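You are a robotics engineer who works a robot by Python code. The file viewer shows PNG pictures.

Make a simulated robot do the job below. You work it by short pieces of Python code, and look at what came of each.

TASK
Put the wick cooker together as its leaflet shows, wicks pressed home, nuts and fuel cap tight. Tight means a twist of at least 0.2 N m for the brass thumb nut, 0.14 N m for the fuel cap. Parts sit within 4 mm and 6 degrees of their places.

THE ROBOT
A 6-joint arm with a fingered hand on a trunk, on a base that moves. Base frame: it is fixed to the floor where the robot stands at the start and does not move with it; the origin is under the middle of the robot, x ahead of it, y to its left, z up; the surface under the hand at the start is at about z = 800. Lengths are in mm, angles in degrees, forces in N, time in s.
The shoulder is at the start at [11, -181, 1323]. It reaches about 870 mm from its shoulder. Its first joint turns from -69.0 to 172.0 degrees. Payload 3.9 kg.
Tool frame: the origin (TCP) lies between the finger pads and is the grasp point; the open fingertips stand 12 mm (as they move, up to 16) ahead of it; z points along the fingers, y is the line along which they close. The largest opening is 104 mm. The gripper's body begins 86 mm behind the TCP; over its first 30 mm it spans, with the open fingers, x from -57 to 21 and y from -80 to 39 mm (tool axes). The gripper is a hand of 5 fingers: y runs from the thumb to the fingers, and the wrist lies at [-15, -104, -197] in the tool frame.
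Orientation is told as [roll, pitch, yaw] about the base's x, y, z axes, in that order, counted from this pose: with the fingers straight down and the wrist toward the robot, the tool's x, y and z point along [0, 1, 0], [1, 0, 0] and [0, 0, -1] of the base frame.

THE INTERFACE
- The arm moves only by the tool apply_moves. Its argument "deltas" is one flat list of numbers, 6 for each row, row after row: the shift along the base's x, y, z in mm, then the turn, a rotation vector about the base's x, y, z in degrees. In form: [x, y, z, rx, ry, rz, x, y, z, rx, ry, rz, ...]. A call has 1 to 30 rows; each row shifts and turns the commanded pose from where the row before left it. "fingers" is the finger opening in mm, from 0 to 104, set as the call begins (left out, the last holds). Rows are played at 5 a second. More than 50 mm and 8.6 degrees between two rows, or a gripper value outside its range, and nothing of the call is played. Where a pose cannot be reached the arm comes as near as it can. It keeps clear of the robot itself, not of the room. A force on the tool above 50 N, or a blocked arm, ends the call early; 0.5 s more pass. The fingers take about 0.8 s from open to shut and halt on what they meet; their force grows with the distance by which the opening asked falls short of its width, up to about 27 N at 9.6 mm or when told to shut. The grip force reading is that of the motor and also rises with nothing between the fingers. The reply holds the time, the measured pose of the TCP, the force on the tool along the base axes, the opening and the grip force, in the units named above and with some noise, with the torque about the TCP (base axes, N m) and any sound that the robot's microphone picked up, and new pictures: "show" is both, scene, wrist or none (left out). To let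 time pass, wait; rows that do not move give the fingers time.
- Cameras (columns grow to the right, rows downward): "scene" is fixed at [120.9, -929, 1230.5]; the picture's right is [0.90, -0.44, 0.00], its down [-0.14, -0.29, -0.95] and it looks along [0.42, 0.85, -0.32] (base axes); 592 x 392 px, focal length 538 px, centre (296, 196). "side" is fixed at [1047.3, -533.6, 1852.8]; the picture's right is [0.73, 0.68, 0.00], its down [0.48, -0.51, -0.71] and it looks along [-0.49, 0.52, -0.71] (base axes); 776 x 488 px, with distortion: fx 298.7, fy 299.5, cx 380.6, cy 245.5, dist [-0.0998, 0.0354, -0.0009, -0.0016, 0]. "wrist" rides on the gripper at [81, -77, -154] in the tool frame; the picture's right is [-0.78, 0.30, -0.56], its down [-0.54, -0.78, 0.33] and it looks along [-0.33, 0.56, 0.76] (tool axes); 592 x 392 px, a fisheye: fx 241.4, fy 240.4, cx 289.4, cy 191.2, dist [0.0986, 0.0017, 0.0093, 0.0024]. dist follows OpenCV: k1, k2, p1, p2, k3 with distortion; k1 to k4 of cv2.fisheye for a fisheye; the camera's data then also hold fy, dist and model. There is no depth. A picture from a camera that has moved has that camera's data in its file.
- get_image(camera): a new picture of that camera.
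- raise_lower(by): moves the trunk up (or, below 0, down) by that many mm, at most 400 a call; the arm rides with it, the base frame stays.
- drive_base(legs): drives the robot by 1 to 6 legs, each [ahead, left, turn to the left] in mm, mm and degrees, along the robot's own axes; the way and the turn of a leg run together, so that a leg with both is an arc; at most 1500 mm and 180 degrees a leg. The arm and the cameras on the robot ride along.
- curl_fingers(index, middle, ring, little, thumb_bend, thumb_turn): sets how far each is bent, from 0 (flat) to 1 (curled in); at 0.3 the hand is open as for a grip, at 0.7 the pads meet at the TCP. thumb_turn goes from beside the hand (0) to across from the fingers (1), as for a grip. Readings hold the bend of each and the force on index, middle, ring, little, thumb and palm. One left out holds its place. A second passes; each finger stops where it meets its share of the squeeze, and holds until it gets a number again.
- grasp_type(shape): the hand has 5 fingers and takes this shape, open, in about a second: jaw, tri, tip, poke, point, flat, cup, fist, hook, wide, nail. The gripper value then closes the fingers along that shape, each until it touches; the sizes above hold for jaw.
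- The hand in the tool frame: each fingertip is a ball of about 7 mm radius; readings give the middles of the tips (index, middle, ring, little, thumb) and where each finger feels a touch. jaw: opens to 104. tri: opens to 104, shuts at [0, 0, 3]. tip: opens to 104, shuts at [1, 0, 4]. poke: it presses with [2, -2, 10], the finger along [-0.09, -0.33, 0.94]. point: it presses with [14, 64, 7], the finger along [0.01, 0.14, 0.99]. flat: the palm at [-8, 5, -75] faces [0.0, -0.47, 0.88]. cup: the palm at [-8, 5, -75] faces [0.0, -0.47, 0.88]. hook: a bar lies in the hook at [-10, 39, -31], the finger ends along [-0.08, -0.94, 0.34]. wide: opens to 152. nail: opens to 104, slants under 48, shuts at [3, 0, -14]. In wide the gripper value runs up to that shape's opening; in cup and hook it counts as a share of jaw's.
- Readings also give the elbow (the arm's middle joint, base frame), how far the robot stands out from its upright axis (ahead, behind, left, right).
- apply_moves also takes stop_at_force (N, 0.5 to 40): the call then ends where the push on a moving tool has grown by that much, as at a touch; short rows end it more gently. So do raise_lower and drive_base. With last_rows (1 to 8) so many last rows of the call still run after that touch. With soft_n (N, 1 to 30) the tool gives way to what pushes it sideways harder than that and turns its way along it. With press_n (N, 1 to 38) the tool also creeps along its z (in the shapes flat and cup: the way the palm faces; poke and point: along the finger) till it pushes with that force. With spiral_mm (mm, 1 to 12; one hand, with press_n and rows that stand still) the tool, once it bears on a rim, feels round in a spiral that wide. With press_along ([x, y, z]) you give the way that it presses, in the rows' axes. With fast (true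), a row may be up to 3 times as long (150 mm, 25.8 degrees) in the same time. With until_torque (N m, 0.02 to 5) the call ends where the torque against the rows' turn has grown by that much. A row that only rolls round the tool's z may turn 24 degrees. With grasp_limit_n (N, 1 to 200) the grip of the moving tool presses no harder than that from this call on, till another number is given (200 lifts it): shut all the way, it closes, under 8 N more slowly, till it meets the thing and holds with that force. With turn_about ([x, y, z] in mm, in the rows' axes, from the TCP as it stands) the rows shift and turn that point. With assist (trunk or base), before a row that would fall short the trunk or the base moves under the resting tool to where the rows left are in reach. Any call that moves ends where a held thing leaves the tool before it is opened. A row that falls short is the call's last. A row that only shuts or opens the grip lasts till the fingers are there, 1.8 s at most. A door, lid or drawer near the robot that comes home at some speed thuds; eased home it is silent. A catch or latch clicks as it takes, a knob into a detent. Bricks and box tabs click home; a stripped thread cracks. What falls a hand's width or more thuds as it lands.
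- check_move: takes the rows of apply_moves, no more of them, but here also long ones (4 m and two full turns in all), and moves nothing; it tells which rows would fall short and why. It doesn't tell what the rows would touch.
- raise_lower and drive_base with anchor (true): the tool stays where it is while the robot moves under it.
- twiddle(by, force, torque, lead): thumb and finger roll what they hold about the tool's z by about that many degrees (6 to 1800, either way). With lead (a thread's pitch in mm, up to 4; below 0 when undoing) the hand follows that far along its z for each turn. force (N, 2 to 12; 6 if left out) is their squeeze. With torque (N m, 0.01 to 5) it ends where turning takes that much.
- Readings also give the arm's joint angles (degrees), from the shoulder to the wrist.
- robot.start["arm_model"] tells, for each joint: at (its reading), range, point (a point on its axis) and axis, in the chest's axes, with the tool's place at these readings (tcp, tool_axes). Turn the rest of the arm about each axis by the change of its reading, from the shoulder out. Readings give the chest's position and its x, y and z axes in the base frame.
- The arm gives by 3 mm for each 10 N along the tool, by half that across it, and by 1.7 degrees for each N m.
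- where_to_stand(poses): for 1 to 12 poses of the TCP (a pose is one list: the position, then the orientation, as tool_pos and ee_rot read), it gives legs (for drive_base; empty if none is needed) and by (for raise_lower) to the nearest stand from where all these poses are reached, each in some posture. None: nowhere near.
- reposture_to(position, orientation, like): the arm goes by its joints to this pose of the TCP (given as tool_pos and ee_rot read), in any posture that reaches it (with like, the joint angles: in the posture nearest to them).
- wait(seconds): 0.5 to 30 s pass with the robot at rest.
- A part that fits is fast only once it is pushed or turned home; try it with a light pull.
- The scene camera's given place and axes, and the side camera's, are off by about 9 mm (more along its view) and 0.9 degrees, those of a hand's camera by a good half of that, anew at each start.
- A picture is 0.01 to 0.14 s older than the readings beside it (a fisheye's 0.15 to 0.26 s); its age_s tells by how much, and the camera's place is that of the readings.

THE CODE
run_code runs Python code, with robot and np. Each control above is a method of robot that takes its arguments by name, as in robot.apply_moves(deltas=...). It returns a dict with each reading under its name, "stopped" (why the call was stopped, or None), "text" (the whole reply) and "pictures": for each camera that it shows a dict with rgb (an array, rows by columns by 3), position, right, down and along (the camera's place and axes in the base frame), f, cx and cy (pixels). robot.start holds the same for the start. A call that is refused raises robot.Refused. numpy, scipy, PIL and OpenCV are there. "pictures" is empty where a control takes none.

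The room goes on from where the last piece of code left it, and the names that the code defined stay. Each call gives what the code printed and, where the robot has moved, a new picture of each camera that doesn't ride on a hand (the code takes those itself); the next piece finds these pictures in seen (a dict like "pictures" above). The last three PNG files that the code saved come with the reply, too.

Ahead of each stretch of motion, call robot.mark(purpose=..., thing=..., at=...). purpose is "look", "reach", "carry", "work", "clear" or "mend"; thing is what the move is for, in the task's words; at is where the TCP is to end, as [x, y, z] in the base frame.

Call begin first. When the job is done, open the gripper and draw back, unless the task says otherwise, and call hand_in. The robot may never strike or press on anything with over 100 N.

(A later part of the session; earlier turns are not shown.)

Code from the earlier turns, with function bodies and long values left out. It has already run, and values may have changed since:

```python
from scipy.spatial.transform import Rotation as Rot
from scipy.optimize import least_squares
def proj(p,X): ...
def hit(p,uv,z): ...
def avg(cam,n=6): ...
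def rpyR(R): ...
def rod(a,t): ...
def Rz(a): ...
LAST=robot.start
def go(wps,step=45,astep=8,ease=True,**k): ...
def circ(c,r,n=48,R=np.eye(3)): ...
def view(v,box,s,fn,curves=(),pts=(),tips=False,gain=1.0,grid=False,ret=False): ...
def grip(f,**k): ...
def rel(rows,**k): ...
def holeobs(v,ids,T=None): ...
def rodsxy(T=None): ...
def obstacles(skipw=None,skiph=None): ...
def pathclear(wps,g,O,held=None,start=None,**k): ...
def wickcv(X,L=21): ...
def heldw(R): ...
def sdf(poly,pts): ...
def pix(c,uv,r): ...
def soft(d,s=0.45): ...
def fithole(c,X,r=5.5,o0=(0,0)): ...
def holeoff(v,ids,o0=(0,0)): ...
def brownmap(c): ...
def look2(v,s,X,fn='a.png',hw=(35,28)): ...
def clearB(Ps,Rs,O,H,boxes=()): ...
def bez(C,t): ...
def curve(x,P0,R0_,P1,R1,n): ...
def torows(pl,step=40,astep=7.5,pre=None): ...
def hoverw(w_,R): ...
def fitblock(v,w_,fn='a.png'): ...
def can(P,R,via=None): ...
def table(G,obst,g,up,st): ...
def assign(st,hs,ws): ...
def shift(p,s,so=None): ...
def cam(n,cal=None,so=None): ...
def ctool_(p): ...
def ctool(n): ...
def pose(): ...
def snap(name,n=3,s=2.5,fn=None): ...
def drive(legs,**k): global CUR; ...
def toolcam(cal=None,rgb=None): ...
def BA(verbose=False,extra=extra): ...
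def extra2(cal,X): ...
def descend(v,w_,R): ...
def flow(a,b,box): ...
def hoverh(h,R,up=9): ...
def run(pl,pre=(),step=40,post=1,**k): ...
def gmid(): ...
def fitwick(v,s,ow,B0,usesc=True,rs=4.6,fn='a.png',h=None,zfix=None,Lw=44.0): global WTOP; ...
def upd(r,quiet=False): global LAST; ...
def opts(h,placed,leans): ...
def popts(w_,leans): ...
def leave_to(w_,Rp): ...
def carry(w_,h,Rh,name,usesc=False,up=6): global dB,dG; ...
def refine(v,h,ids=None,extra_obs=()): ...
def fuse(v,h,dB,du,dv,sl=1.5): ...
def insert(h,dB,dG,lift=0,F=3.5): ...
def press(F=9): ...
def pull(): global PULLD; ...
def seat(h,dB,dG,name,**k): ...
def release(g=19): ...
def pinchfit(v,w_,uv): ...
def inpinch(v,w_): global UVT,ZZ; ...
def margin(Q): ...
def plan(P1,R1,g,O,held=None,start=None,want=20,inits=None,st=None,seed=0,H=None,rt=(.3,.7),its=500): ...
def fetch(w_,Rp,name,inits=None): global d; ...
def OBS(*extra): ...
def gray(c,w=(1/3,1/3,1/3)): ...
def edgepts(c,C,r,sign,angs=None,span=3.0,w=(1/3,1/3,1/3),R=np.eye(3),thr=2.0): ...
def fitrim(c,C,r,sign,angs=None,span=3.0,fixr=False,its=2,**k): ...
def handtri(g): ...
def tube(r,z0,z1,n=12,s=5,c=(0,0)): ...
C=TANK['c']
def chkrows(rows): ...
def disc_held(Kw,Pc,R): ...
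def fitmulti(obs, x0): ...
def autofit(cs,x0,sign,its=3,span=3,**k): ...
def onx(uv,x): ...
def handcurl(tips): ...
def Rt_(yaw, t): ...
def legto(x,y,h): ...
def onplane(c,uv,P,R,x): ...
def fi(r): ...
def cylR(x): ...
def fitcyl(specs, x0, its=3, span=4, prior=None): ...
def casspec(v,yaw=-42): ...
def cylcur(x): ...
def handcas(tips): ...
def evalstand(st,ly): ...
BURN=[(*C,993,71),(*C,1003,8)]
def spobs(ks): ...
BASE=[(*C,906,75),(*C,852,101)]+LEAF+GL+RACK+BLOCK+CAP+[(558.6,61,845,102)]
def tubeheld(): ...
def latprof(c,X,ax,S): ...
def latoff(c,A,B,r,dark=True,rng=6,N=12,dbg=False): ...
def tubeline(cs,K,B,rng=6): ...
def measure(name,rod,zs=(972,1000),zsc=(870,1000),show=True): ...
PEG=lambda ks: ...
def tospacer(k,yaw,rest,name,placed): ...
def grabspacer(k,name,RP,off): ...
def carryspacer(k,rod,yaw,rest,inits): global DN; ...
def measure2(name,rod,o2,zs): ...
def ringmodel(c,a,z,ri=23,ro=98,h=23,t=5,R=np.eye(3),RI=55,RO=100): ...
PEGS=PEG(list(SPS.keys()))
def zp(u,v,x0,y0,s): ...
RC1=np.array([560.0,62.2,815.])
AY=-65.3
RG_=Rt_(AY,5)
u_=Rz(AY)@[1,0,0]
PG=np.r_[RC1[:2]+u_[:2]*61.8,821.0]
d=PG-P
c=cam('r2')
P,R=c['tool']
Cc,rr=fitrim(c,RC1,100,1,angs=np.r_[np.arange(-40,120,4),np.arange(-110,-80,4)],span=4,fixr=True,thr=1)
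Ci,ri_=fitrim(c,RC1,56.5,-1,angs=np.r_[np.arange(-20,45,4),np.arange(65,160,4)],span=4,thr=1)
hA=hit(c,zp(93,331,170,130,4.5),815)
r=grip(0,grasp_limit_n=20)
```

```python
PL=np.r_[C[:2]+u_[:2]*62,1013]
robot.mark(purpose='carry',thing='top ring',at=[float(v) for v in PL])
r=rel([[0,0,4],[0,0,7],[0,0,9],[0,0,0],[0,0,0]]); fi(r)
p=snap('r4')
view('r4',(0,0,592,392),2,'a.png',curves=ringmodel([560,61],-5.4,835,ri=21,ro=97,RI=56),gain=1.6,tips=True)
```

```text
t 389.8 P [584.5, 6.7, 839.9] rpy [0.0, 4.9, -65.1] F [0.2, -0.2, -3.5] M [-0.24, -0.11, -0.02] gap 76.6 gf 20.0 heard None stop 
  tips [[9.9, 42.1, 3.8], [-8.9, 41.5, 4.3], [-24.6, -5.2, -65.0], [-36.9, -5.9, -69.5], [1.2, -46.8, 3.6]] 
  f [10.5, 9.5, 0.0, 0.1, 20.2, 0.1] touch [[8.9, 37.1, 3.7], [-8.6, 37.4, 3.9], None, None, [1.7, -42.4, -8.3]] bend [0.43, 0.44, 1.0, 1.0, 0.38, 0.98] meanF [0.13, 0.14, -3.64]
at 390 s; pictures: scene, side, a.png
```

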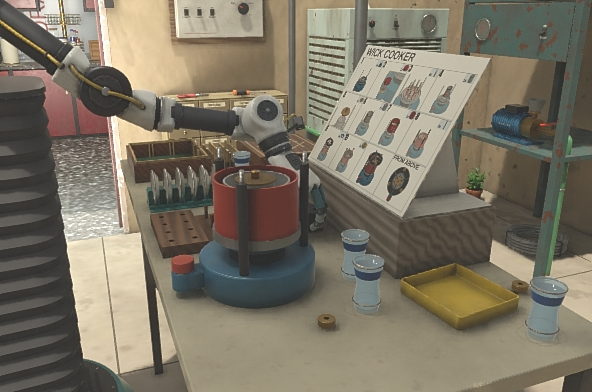

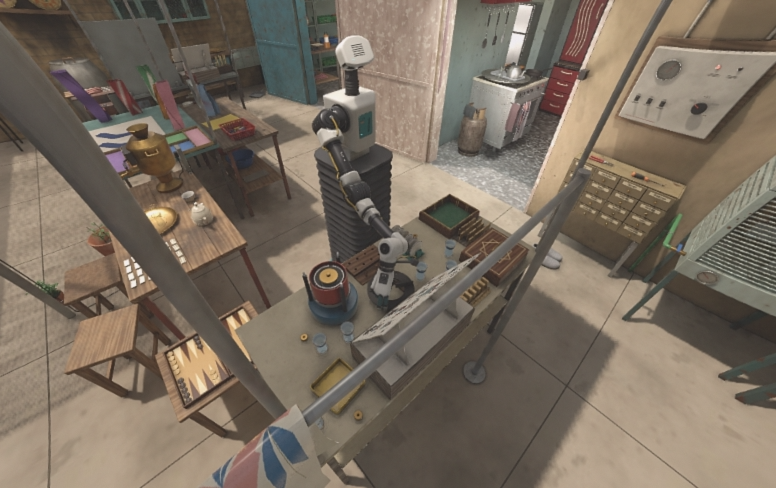

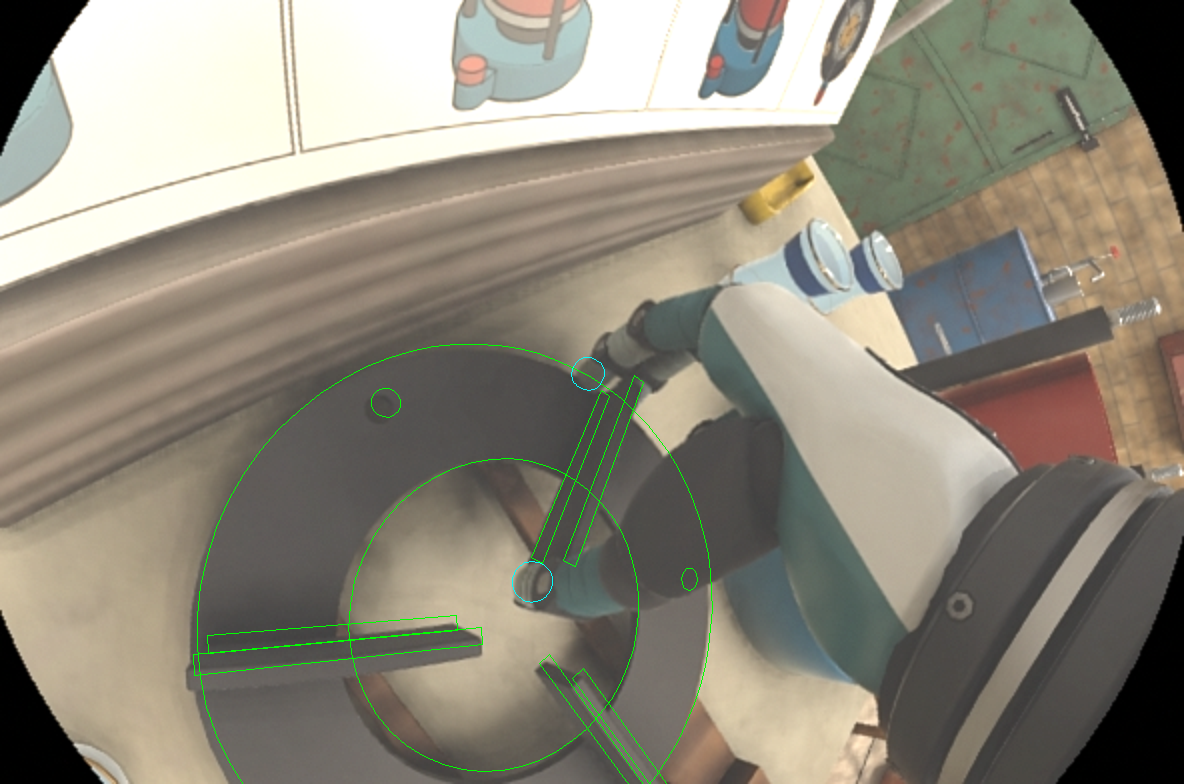

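```python
P0,R0c=pose()
ctr=np.array([559.5,62.5,833.])
held=np.array([np.r_[R0c.T@(ctr+Rz(a)@[rr_,0,0]-P0),4] for rr_ in (97,78,60) for a in range(0,360,10)])
O=BASE[:-1]+BURN+rodsxy()+PEGS
off=P0-ctr
Ph=np.r_[C[:2]+off[:2],1026+14+off[2]]; print(Ph,off)
Rg=Rz(-0.7)@R0c
pl=plan(Ph,Rg,77,O,held=held,H=handtri(77)[::4],want=20,inits=[([560,10,1010],[520,-70,1090]),([565,0,1050],[500,-110,1080])])
if pl['ok']:
    r=run(pl,step=26,post=3); fi(r)
    p=snap('r5')
    P,R=pose(); cc=P-Rz(-0.7)@off
    view('r5',(0,0,592,392),2,'a.png',curves=ringmodel(cc,-6.1,cc[2]+2,ri=21,ro=97,RI=56)+[circ([q[0],q[1],1025.5],4) for q in rodsxy()],gain=1.6,tips=True)
    view('r5',(0,0,592,392),2,'b.png',gain=1.6)
```

```text
[ 452.4 -196.7 1046.9] [ 25.  -55.8   6.9]
plan: length 389 shortfall 0.0 reach margin 18 zmax 1062 [10 24 30 34 35 21 27 22 22 25 23 16]
t 394.2 P [451.7, -198.2, 1048.8] rpy [-0.1, 5.4, -66.1] F [-0.7, 0.6, -1.2] M [0.0, 0.04, -0.01] gap 13.0 gf 20.1 heard None stop 
  tips [[7.0, 5.2, 0.7], [-9.6, 5.4, 0.2], [-25.3, -3.9, -64.4], [-36.9, -5.9, -69.5], [0.1, -4.9, -0.5]] 
  f [6.3, 4.9, 0.0, 0.1, 6.7, 0.1] touch [[1.2, 5.0, 1.7], [-3.3, 23.4, -10.1], None, None, [0.2, 0.1, -3.5]] bend [0.72, 0.72, 1.0, 1.0, 0.65, 1.0] meanF [-0.45, 0.81, -0.85]
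at 394 s; pictures: scene, side, a.png, b.png
```

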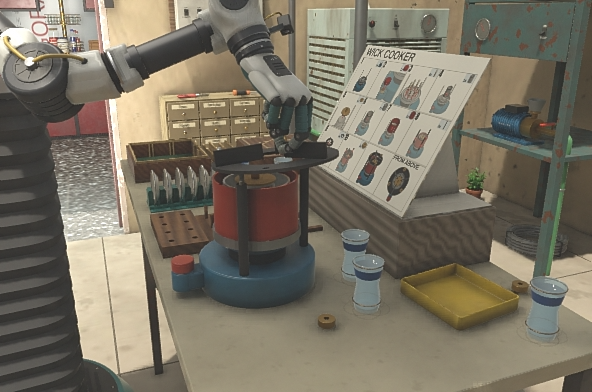

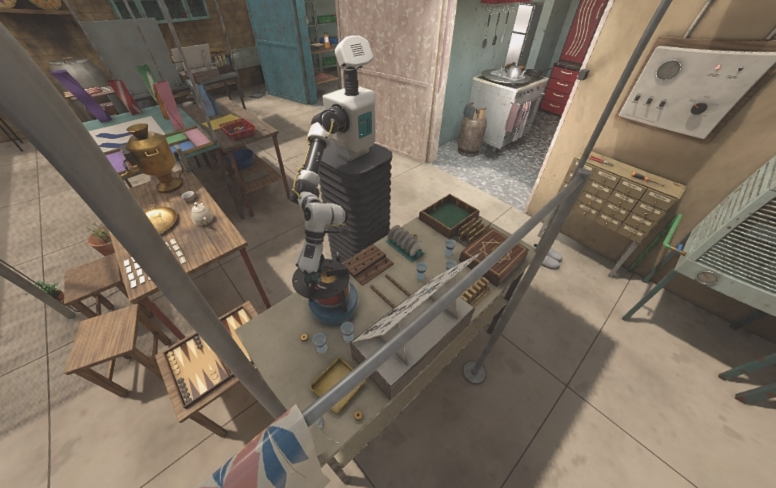

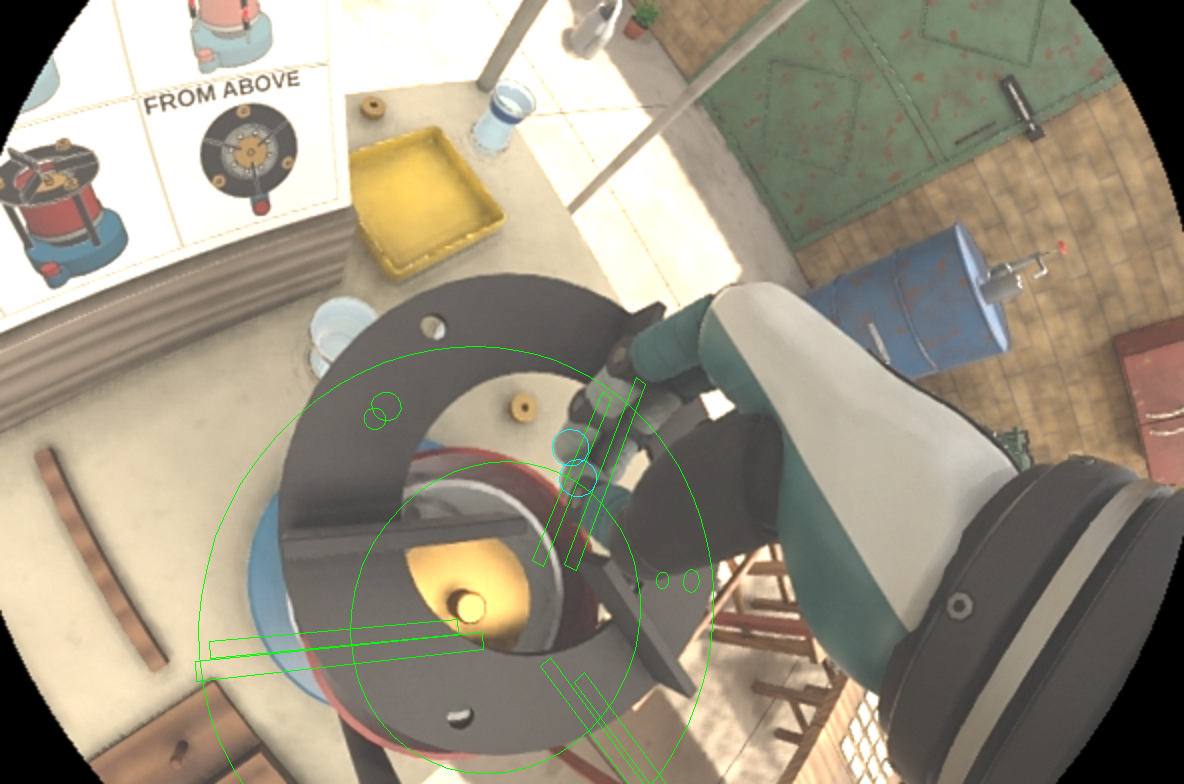

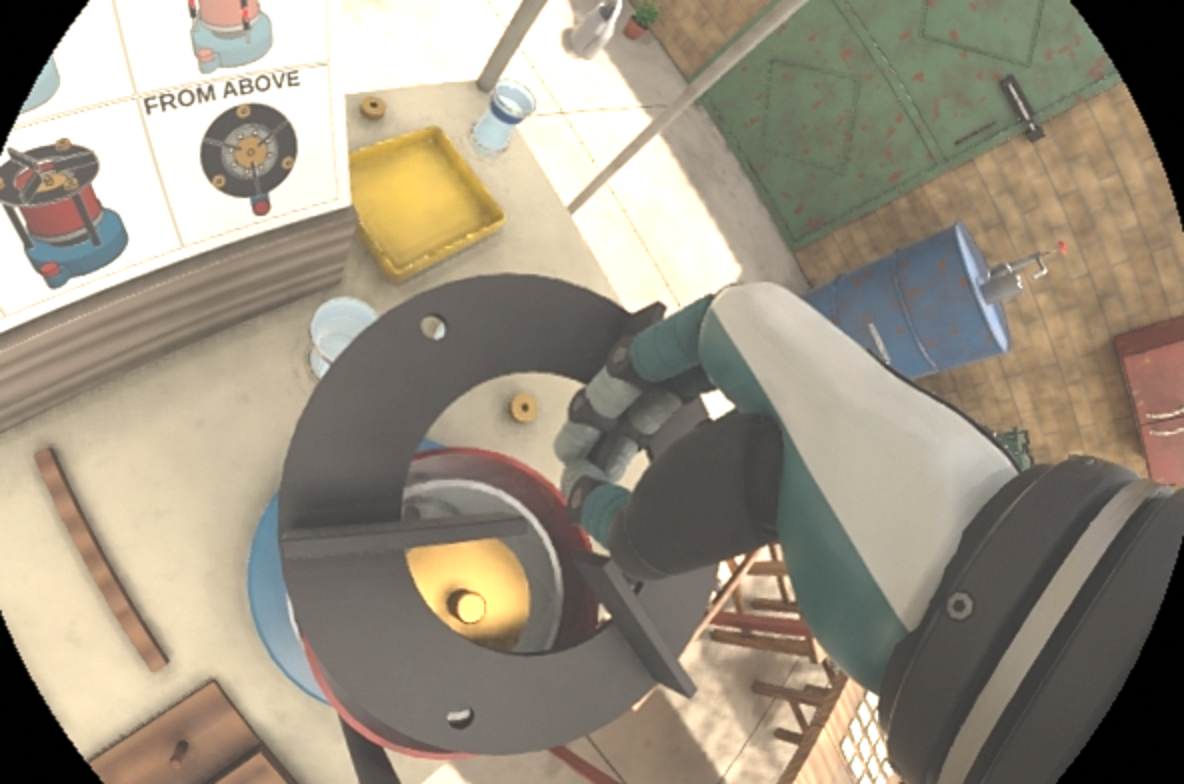

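```python
s1=avg('scene',8); s2=avg('side',8)
view(s1,(195,95,365,225),7,'a.png',gain=1.8)
view(s2,(280,235,380,335),9,'b.png',gain=1.8)
view('r5',(230,130,400,370),4.2,'c.png',gain=2.2)
print(LAST['text'])
```

```text
clock: 394.2
tool_pos: [451.7, -198.2, 1048.8]
ee_rot: [-0.1, 5.4, -66.1]
wrist_force: [-0.7, 0.6, -1.2]
mean force: [-0.45, 0.81, -0.85]
moment: [0.0, 0.04, -0.01]
finger_gap: 13.0
gripper_force: 20.1
shape: tri
bend: [0.72, 0.72, 1.0, 1.0, 0.65, 1.0]
finger forces: [6.3, 4.9, 0.0, 0.1, 6.7, 0.1]
fingertips: [[7.0, 5.2, 0.7], [-9.6, 5.4, 0.2], [-25.3, -3.9, -64.4], [-36.9, -5.9, -69.5], [0.1, -4.9, -0.5]]
touch: [[1.2, 5.0, 1.7], [-3.3, 23.4, -10.1], -, -, [0.2, 0.1, -3.5]]
joint angles: [29.2, 48.3, 0.0, 78.3, 18.1, -91.9, 51.2]
elbow: [140.8, 1.0, 1145.1]
joints allow a turn about the tool's z of: [60.0, -90.0]
trunk travel left (down, up): [-425.0, 32.0]
robot x, y, heading: [-4.2, 425.2, -0.1]
stands out: [498.0, 310.0, 291.0, 683.0]
chest position: [-31.1, 423.8, 1322.3]
chest axes: [[1.0, -0.0028, -0.0043], [0.0028, 1.0, 0.004], [0.0043, -0.004, 1.0]]
at 394 s; pictures: a.png, b.png, c.png
```

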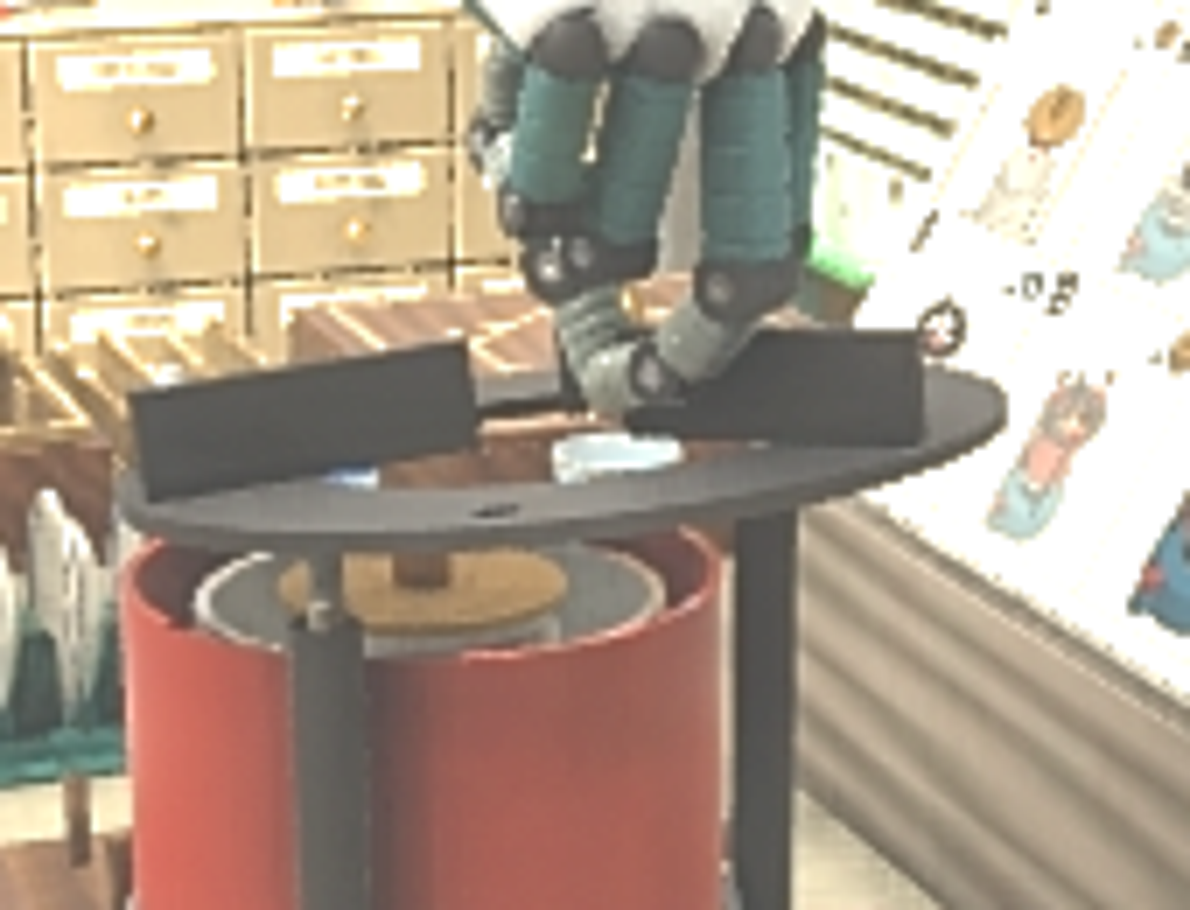

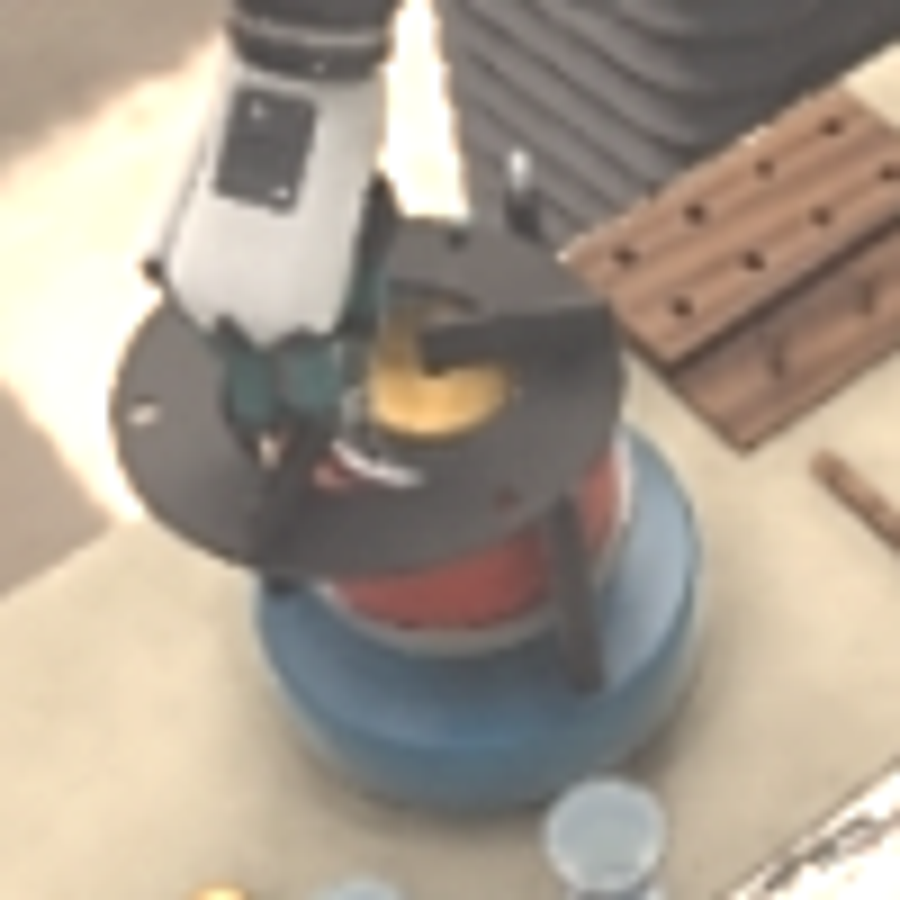

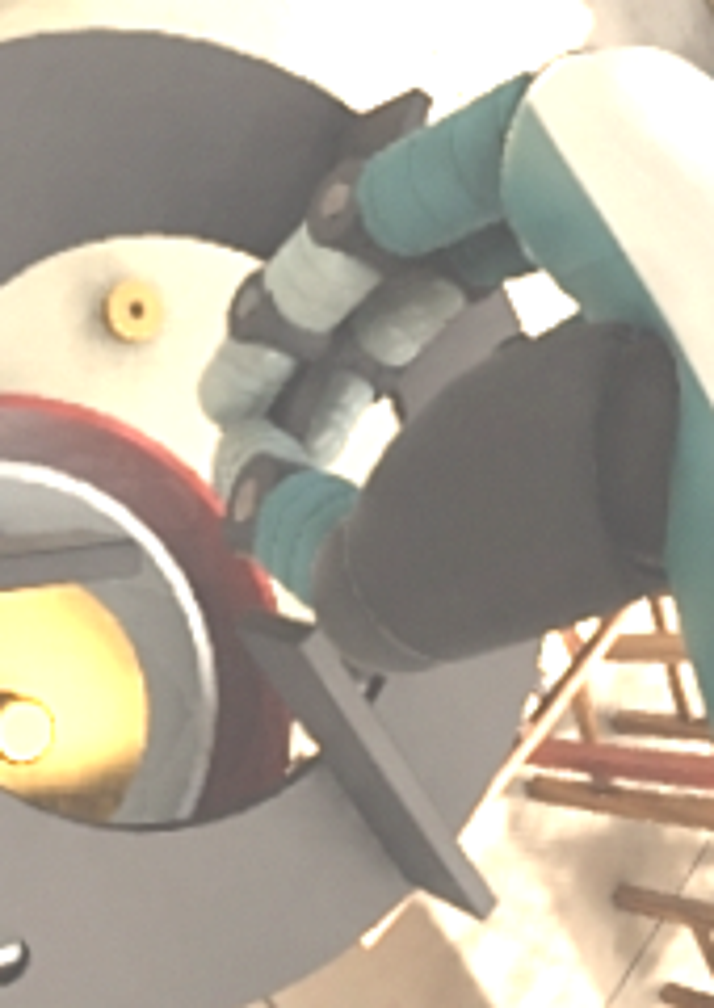

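```python
def rp(a,r,z,t=0): return Rz(a)@[r,t,0]+[0,0,z]
cw=cam('r5'); cs=cam(s1); cd=cam(s2)
OB=[(cw,zp(433,326,0,0,2),rp(0,86,0)),(cw,zp(460,716,0,0,2),rp(120,86,0)),
    (cw,zp(282,546,0,0,2),rp(60,97.5,23)),(cw,zp(525,525,0,0,2),rp(60,21,23)),
    (cw,zp(488,910,230,130,4.2),rp(180,97.5,23)),(cw,zp(423,95,230,130,4.2),rp(-60,97.5,23)),
    (cs,zp(497,511,195,95,7),rp(-120,86,0)),(cs,zp(130,393,195,95,7),rp(180,97.5,23)),(cs,zp(467,340,195,95,7),rp(180,21,23)),
    (cs,zp(148,498,195,95,7),rp(180,97.5,0,2.5)),(cs,zp(920,331,195,95,7),rp(-60,97.5,23)),(cs,zp(922,443,195,95,7),rp(-60,97.5,0)),
    (cd,zp(145,412,280,235,9),rp(-120,86,0)),(cd,zp(507,497,280,235,9),rp(0,86,0)),(cd,zp(458,237,280,235,9),rp(120,86,0))]
def RR(x): return Rot.from_rotvec([x[3],x[4],0],degrees=True).as_matrix()@Rz(x[5])
def fitpts(OB,x0):
    f=lambda x:np.concatenate([proj(c,[x[:3]+RR(x)@X])[0]-uv for c,uv,X in OB])
    s=least_squares(f,x0,loss='soft_l1',f_scale=0.7); print(s.x.round(2),np.round(s.fun.reshape(-1,2),1).tolist()); return s.x
x=fitpts(OB,[445,-180,1030,0,0,-6]); xw=fitpts(OB[:6],x); XR=x
for xx in (x,xw):
    R_=RR(xx); print('centre rel C',(xx[:2]-C[:2]).round(1), 'along -66:',((xx[:2]-C[:2])@(Rz(-66)@[1,0,0])[:2]).round(1))
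    for q in rodsxy(): print('rod in ring frame',(R_.T@(np.array([q[0],q[1],1025.5])-xx[:3])).round(1))
    K=(circ(np.r_[C[:2],992],70.5)-xx[:3])@R_; k=np.hypot(K[:,0],K[:,1])<100; print('casing rim below ring top by',(-K[k,2]).min().round(1))
    print('knob',(R_.T@(np.r_[C[:2],1003]-xx[:3])).round(1))
    P,R=cw['tool']; print('ring centre in tool',(R.T@(xx[:3]-P)).round(1),'support inner top',(R.T@(xx[:3]+R_@rp(-60,21,23)-P)).round(1),'outer top',(R.T@(xx[:3]+R_@rp(-60,97,23)-P)).round(1),'inner bottom',(R.T@(xx[:3]+R_@rp(-60,21,0)-P)).round(1))
def rm(x):
    L=ringmodel([0,0],0,0,ri=21,ro=97.5,RI=56); return [k@RR(x).T+x[:3] for k in L]
RT=[circ([q[0],q[1],1025.5],4) for q in rodsxy()]+[circ(np.r_[C[:2],992],70.5),circ(np.r_[C[:2],1003],7)]
view('r5',(110,110,400,392),3.5,'a.png',curves=rm(x)+RT,gain=1.6,tips=True)
view(s1,(195,95,365,225),7,'b.png',curves=rm(x)+RT,gain=1.8)
view(s2,(280,235,380,335),9,'c.png',curves=rm(x)+RT,gain=1.8)
```

```text
[ 443.8 -182.  1033.    -6.    -2.9   -3.1] [[1.1, -0.6], [0.7, -0.1], [-1.1, 0.5], [-1.0, -0.6], [0.1, 0.1], [0.1, -1.1], [0.0, -0.2], [-0.5, 0.1], [-0.6, 0.2], [-0.7, 0.4], [-0.6, 0.9], [0.3, 0.4], [0.1, -0.6], [-0.1, 0.0], [-0.0, -0.2]]
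[ 443.4 -182.2 1032.3   -5.5   -2.9   -3.3] [[1.7, -0.0], [0.8, 0.1], [-0.2, 0.3], [-0.6, -0.5], [-0.3, 0.2], [-0.1, -0.1]]
centre rel C [ 16.4 -41.1] along -66: 44.3
rod in ring frame [-65.9 -31.2  -7. ]
rod in ring frame [66.9 36.4 -7.6]
rod in ring frame [-57.6 116.8   7.6]
casing rim below ring top by 32.1
knob [-20.1  43.  -24.7]
ring centre in tool [ -2.2 -15.7  17.4] support inner top [-1.2  0.  -9.4] outer top [  2.7  74.3 -25.2] inner bottom [-1.1  4.8 13.1]
centre rel C [ 16.  -41.3] along -66: 44.2
rod in ring frame [-65.3 -31.3  -6. ]
rod in ring frame [67.2 36.7 -7.2]
rod in ring frame [-57.5 116.8   7.3]
casing rim below ring top by 31.7
knob [-19.8  42.8 -24.4]
ring centre in tool [ -2.7 -15.7  18.1] support inner top [-1.8  0.3 -8.6] outer top [  1.8  74.7 -23.8] inner bottom [-1.7  4.9 13.9]
at 394 s; pictures: a.png, b.png, c.png
```

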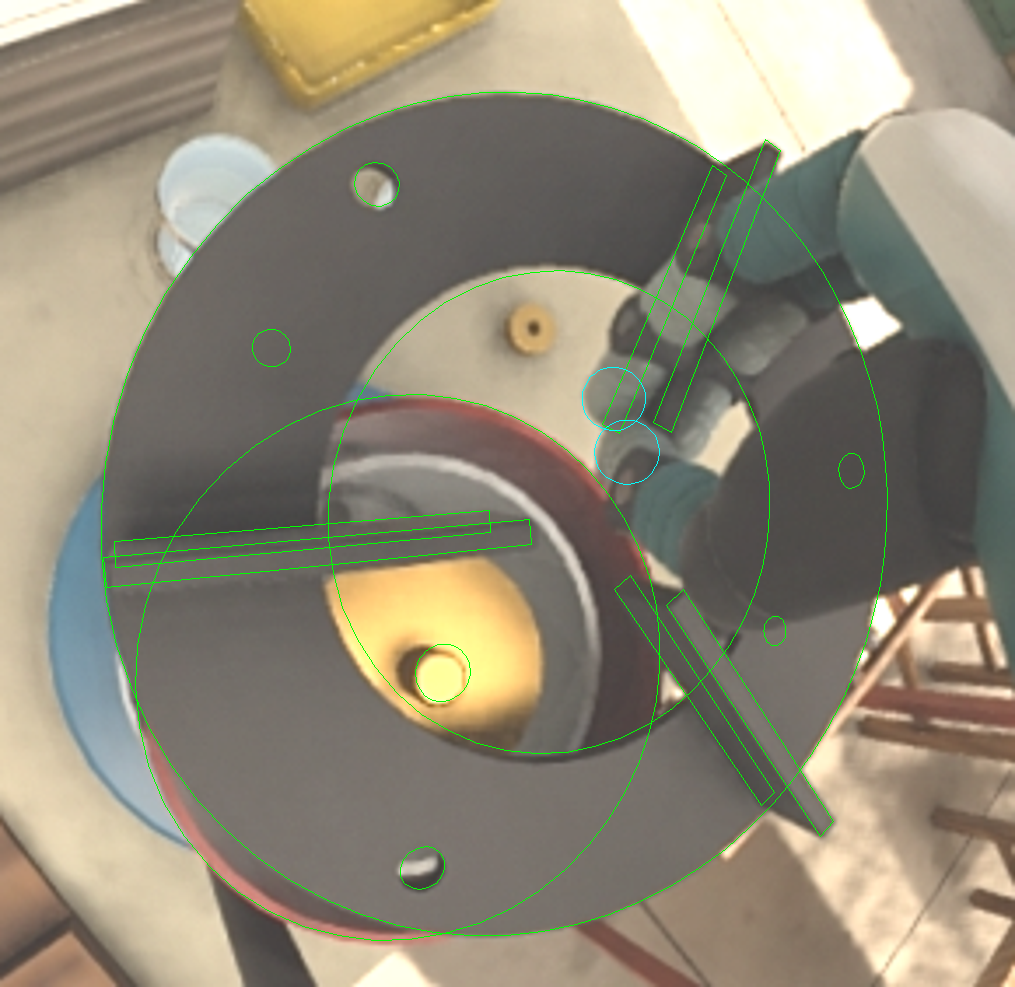

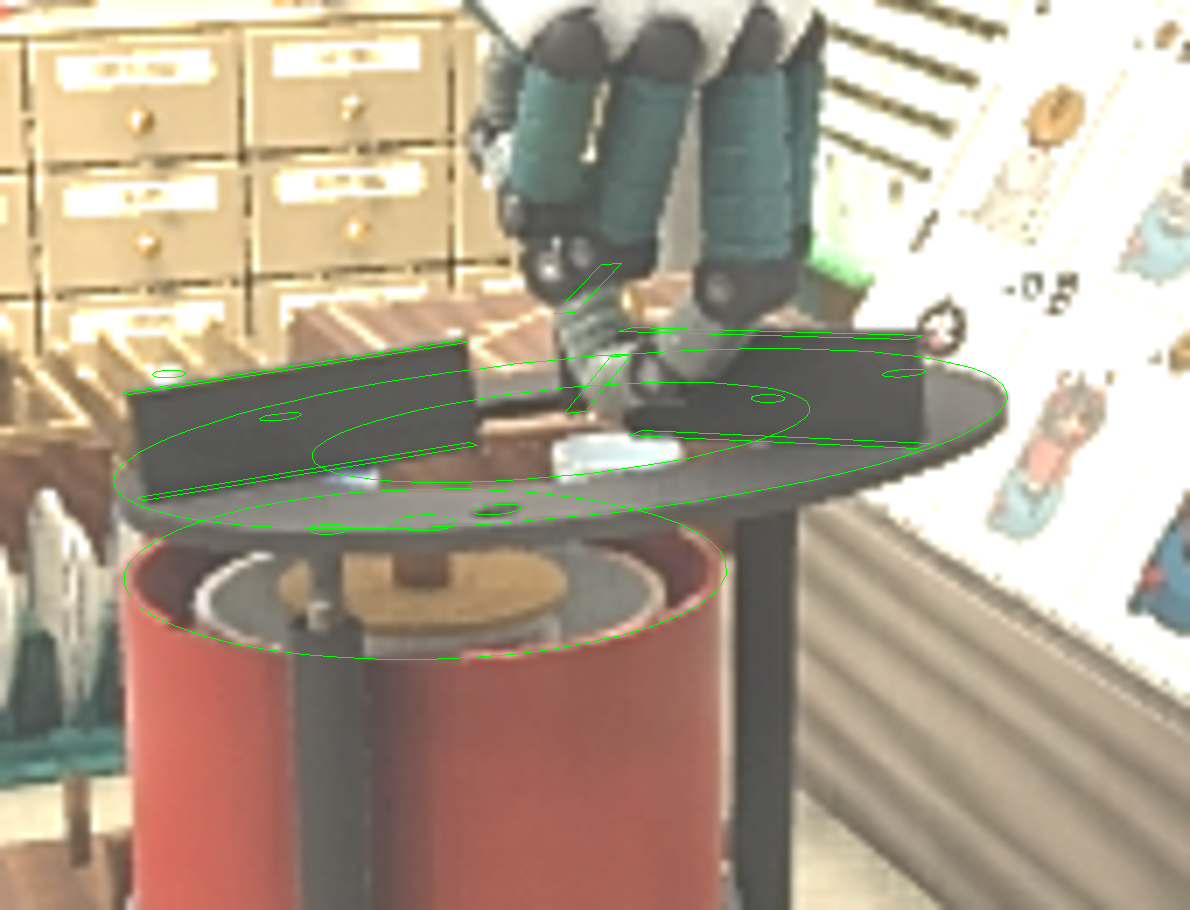

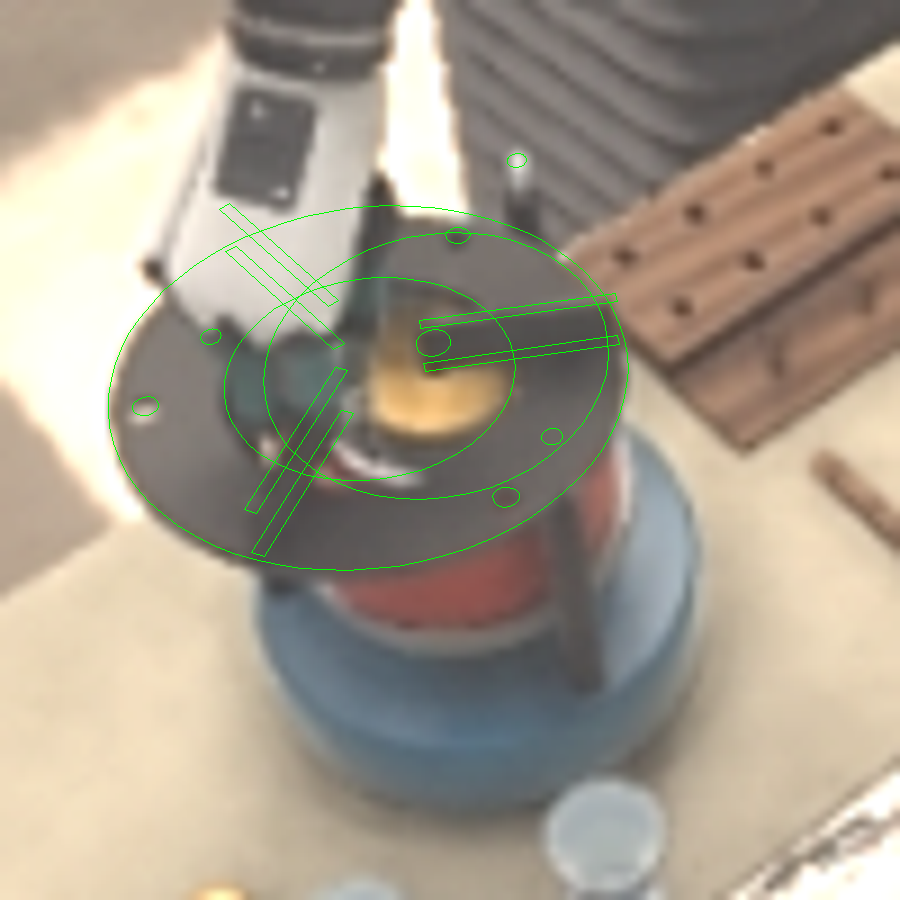

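```python
U=Rz(-66.1)@[1,0,0]; V=Rz(23.9)@[1,0,0]
def ringpose(s,t,z,tilt,yaw=-6.1):
    # tilt>0: rod C side up
    for sg in (1,-1):
        Rt=rod(V,np.radians(sg*tilt))
        if np.sign((Rt@-U)[2])==np.sign(tilt) or tilt==0: break
    return np.r_[C[:2],0]+U*s+V*t+[0,0,z],Rt@Rz(yaw)
def handfor(xr,tool,tgt):
    P,R=tool; D=tgt[1]@RR(xr).T
    return tgt[0]+D@(P-xr[:3]),D@R
tool=cw['tool']
P0,R0c=pose()
Pt,Rt=handfor(XR,tool,ringpose(28,0,1032.6,1.5)); print(Pt,rpyR(Rt),Pt-tool[0])
rv=Rot.from_matrix(Rt@tool[1].T).as_rotvec(degrees=True); d=Pt-tool[0]
wt=np.array([.12,.18,.2,.2,.18,.12])
rows=[list(np.r_[d*w,rv*w]) for w in wt]+[[0]*6]*2
print(chkrows(rows))
robot.mark(purpose='mend',thing='top ring',at=[float(v) for v in Pt])
r=rel(rows,stop_at_force=6); fi(r)
p=snap('r6'); s1=avg('scene',6); s2=avg('side',6)
tp=ringpose(28,0,1032.6,1.5); xe=np.r_[tp[0],Rot.from_matrix(tp[1]@Rz(6.1)).as_rotvec(degrees=True)[:2],-6.1]
view('r6',(110,110,400,392),3.5,'a.png',curves=rm(xe)+RT,gain=1.6,tips=True)
view(s1,(195,95,365,225),7,'b.png',curves=rm(xe)+RT,gain=1.8)
```

```text
[ 447.8 -183.7 1045.9] [ -0.3  13.5 -69.1] [-5.1 13.2 -3. ]
every row is in reach
t 395.7 P [449.1, -188.4, 1047.0] rpy [-0.4, 10.7, -68.1] F [0.5, 0.3, -0.3] M [-0.03, 0.01, 0.01] gap 0.0 gf 19.1 heard None stop stopped in row 6: the held thing left the tool; the commanded pose is 
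  tips [[6.6, 0.3, 2.9], [-10.0, -8.3, -2.1], [-25.3, -3.9, -64.4], [-36.9, -5.9, -69.5], [-0.3, 3.3, -2.0]] 
  f [0.1, 0.0, 0.0, 0.0, 0.0, 0.1] touch None bend [0.71, 0.75, 1.0, 1.0, 0.72, 1.0] meanF None
at 397 s; pictures: scene, side, a.png, b.png
```

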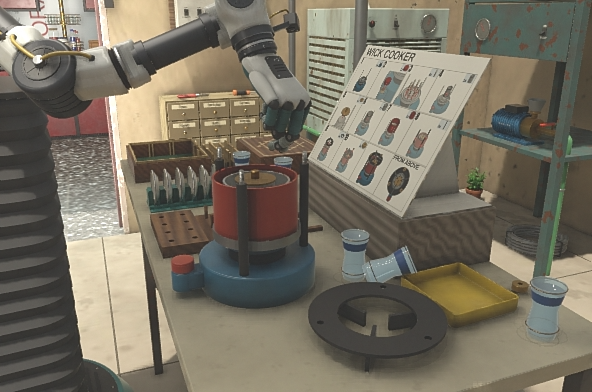

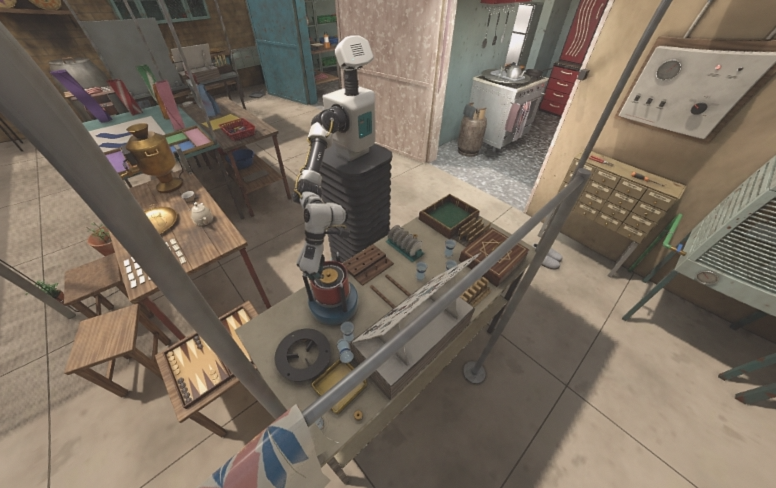

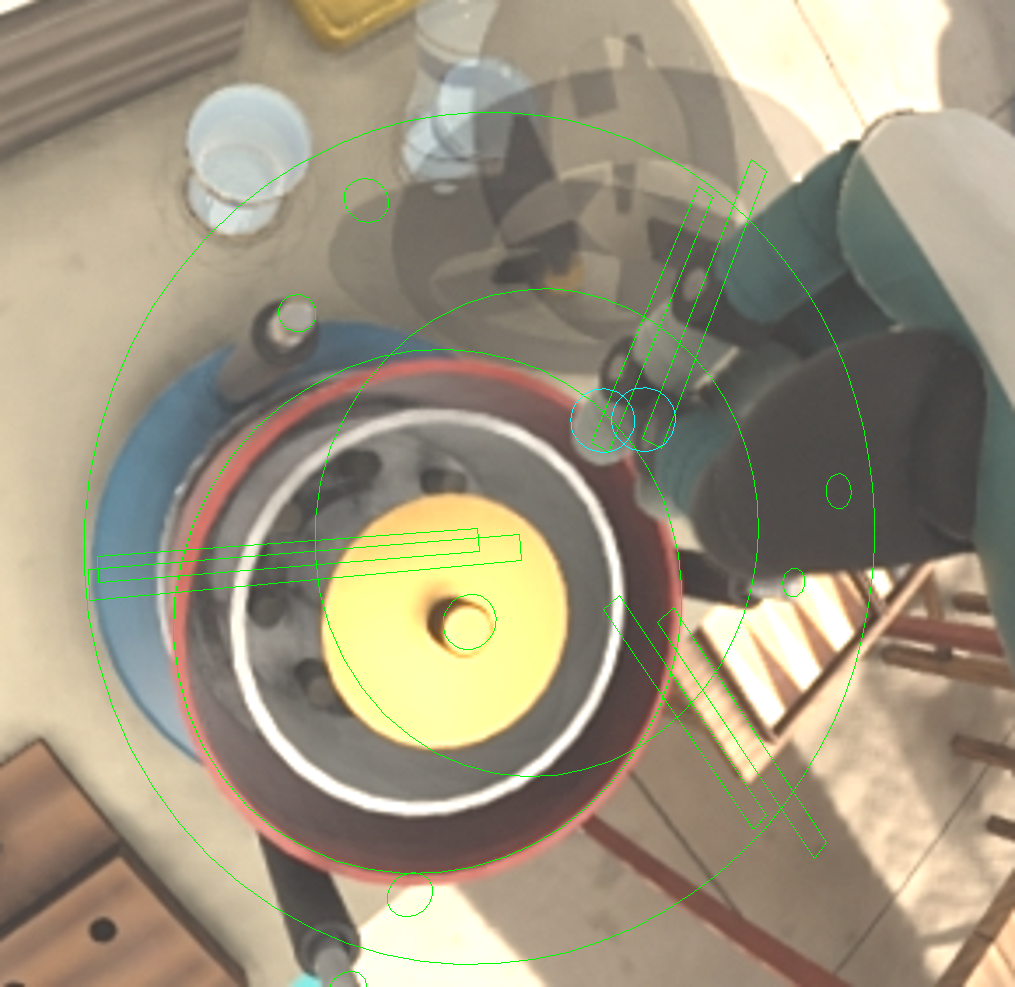

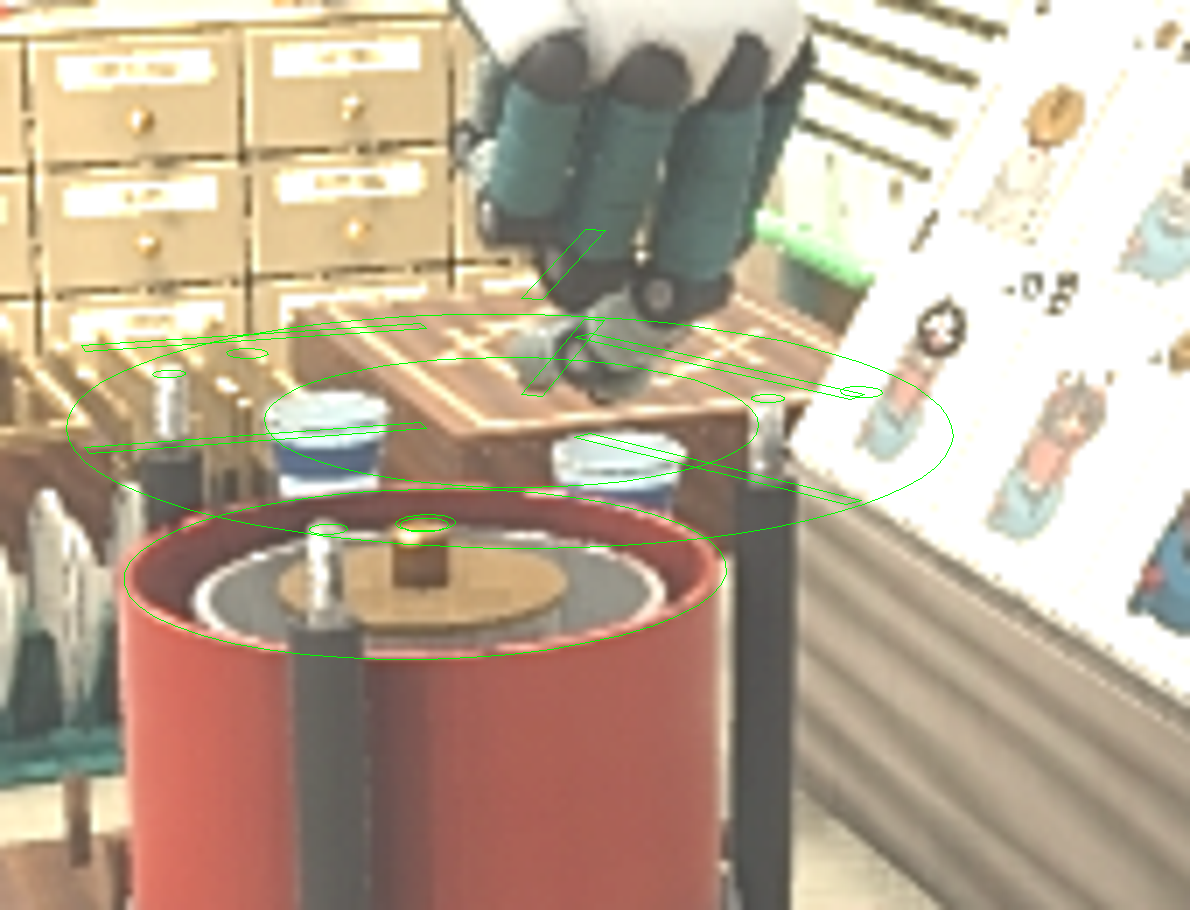

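```python
print(r['text'])
p=snap('r7',n=5); s1=avg('scene',8); s2=avg('side',8); S1,S2=s1,s2
view(s1,(290,210,590,392),4.5,'a.png',gain=1.4)
view(s2,(255,300,395,440),7.5,'b.png',gain=1.4)
view('r7',(0,0,592,392),2.2,'c.png',gain=1.2)
```

```text
clock: 395.7
tool_pos: [449.1, -188.4, 1047.0]
ee_rot: [-0.4, 10.7, -68.1]
wrist_force: [0.5, 0.3, -0.3]
moment: [-0.03, 0.01, 0.01]
finger_gap: 0.0
gripper_force: 19.1
shape: tri
bend: [0.71, 0.75, 1.0, 1.0, 0.72, 1.0]
finger forces: [0.1, 0.0, 0.0, 0.0, 0.0, 0.1]
fingertips: [[6.6, 0.3, 2.9], [-10.0, -8.3, -2.1], [-25.3, -3.9, -64.4], [-36.9, -5.9, -69.5], [-0.3, 3.3, -2.0]]
joint angles: [32.5, 47.3, 0.0, 75.6, 19.8, -96.4, 50.8]
elbow: [149.2, 6.5, 1147.0]
joints allow a turn about the tool's z of: [50.0, -90.0]
trunk travel left (down, up): [-425.0, 32.0]
robot x, y, heading: [-4.2, 425.2, -0.1]
stands out: [497.0, 310.0, 291.0, 680.0]
chest position: [-31.1, 423.5, 1322.2]
chest axes: [[1.0, -0.0028, -0.0043], [0.0028, 1.0, 0.0043], [0.0043, -0.0043, 1.0]]
stopped in row 6: the held thing left the tool; the commanded pose is now the measured one
at 397 s; pictures: a.png, b.png, c.png
```

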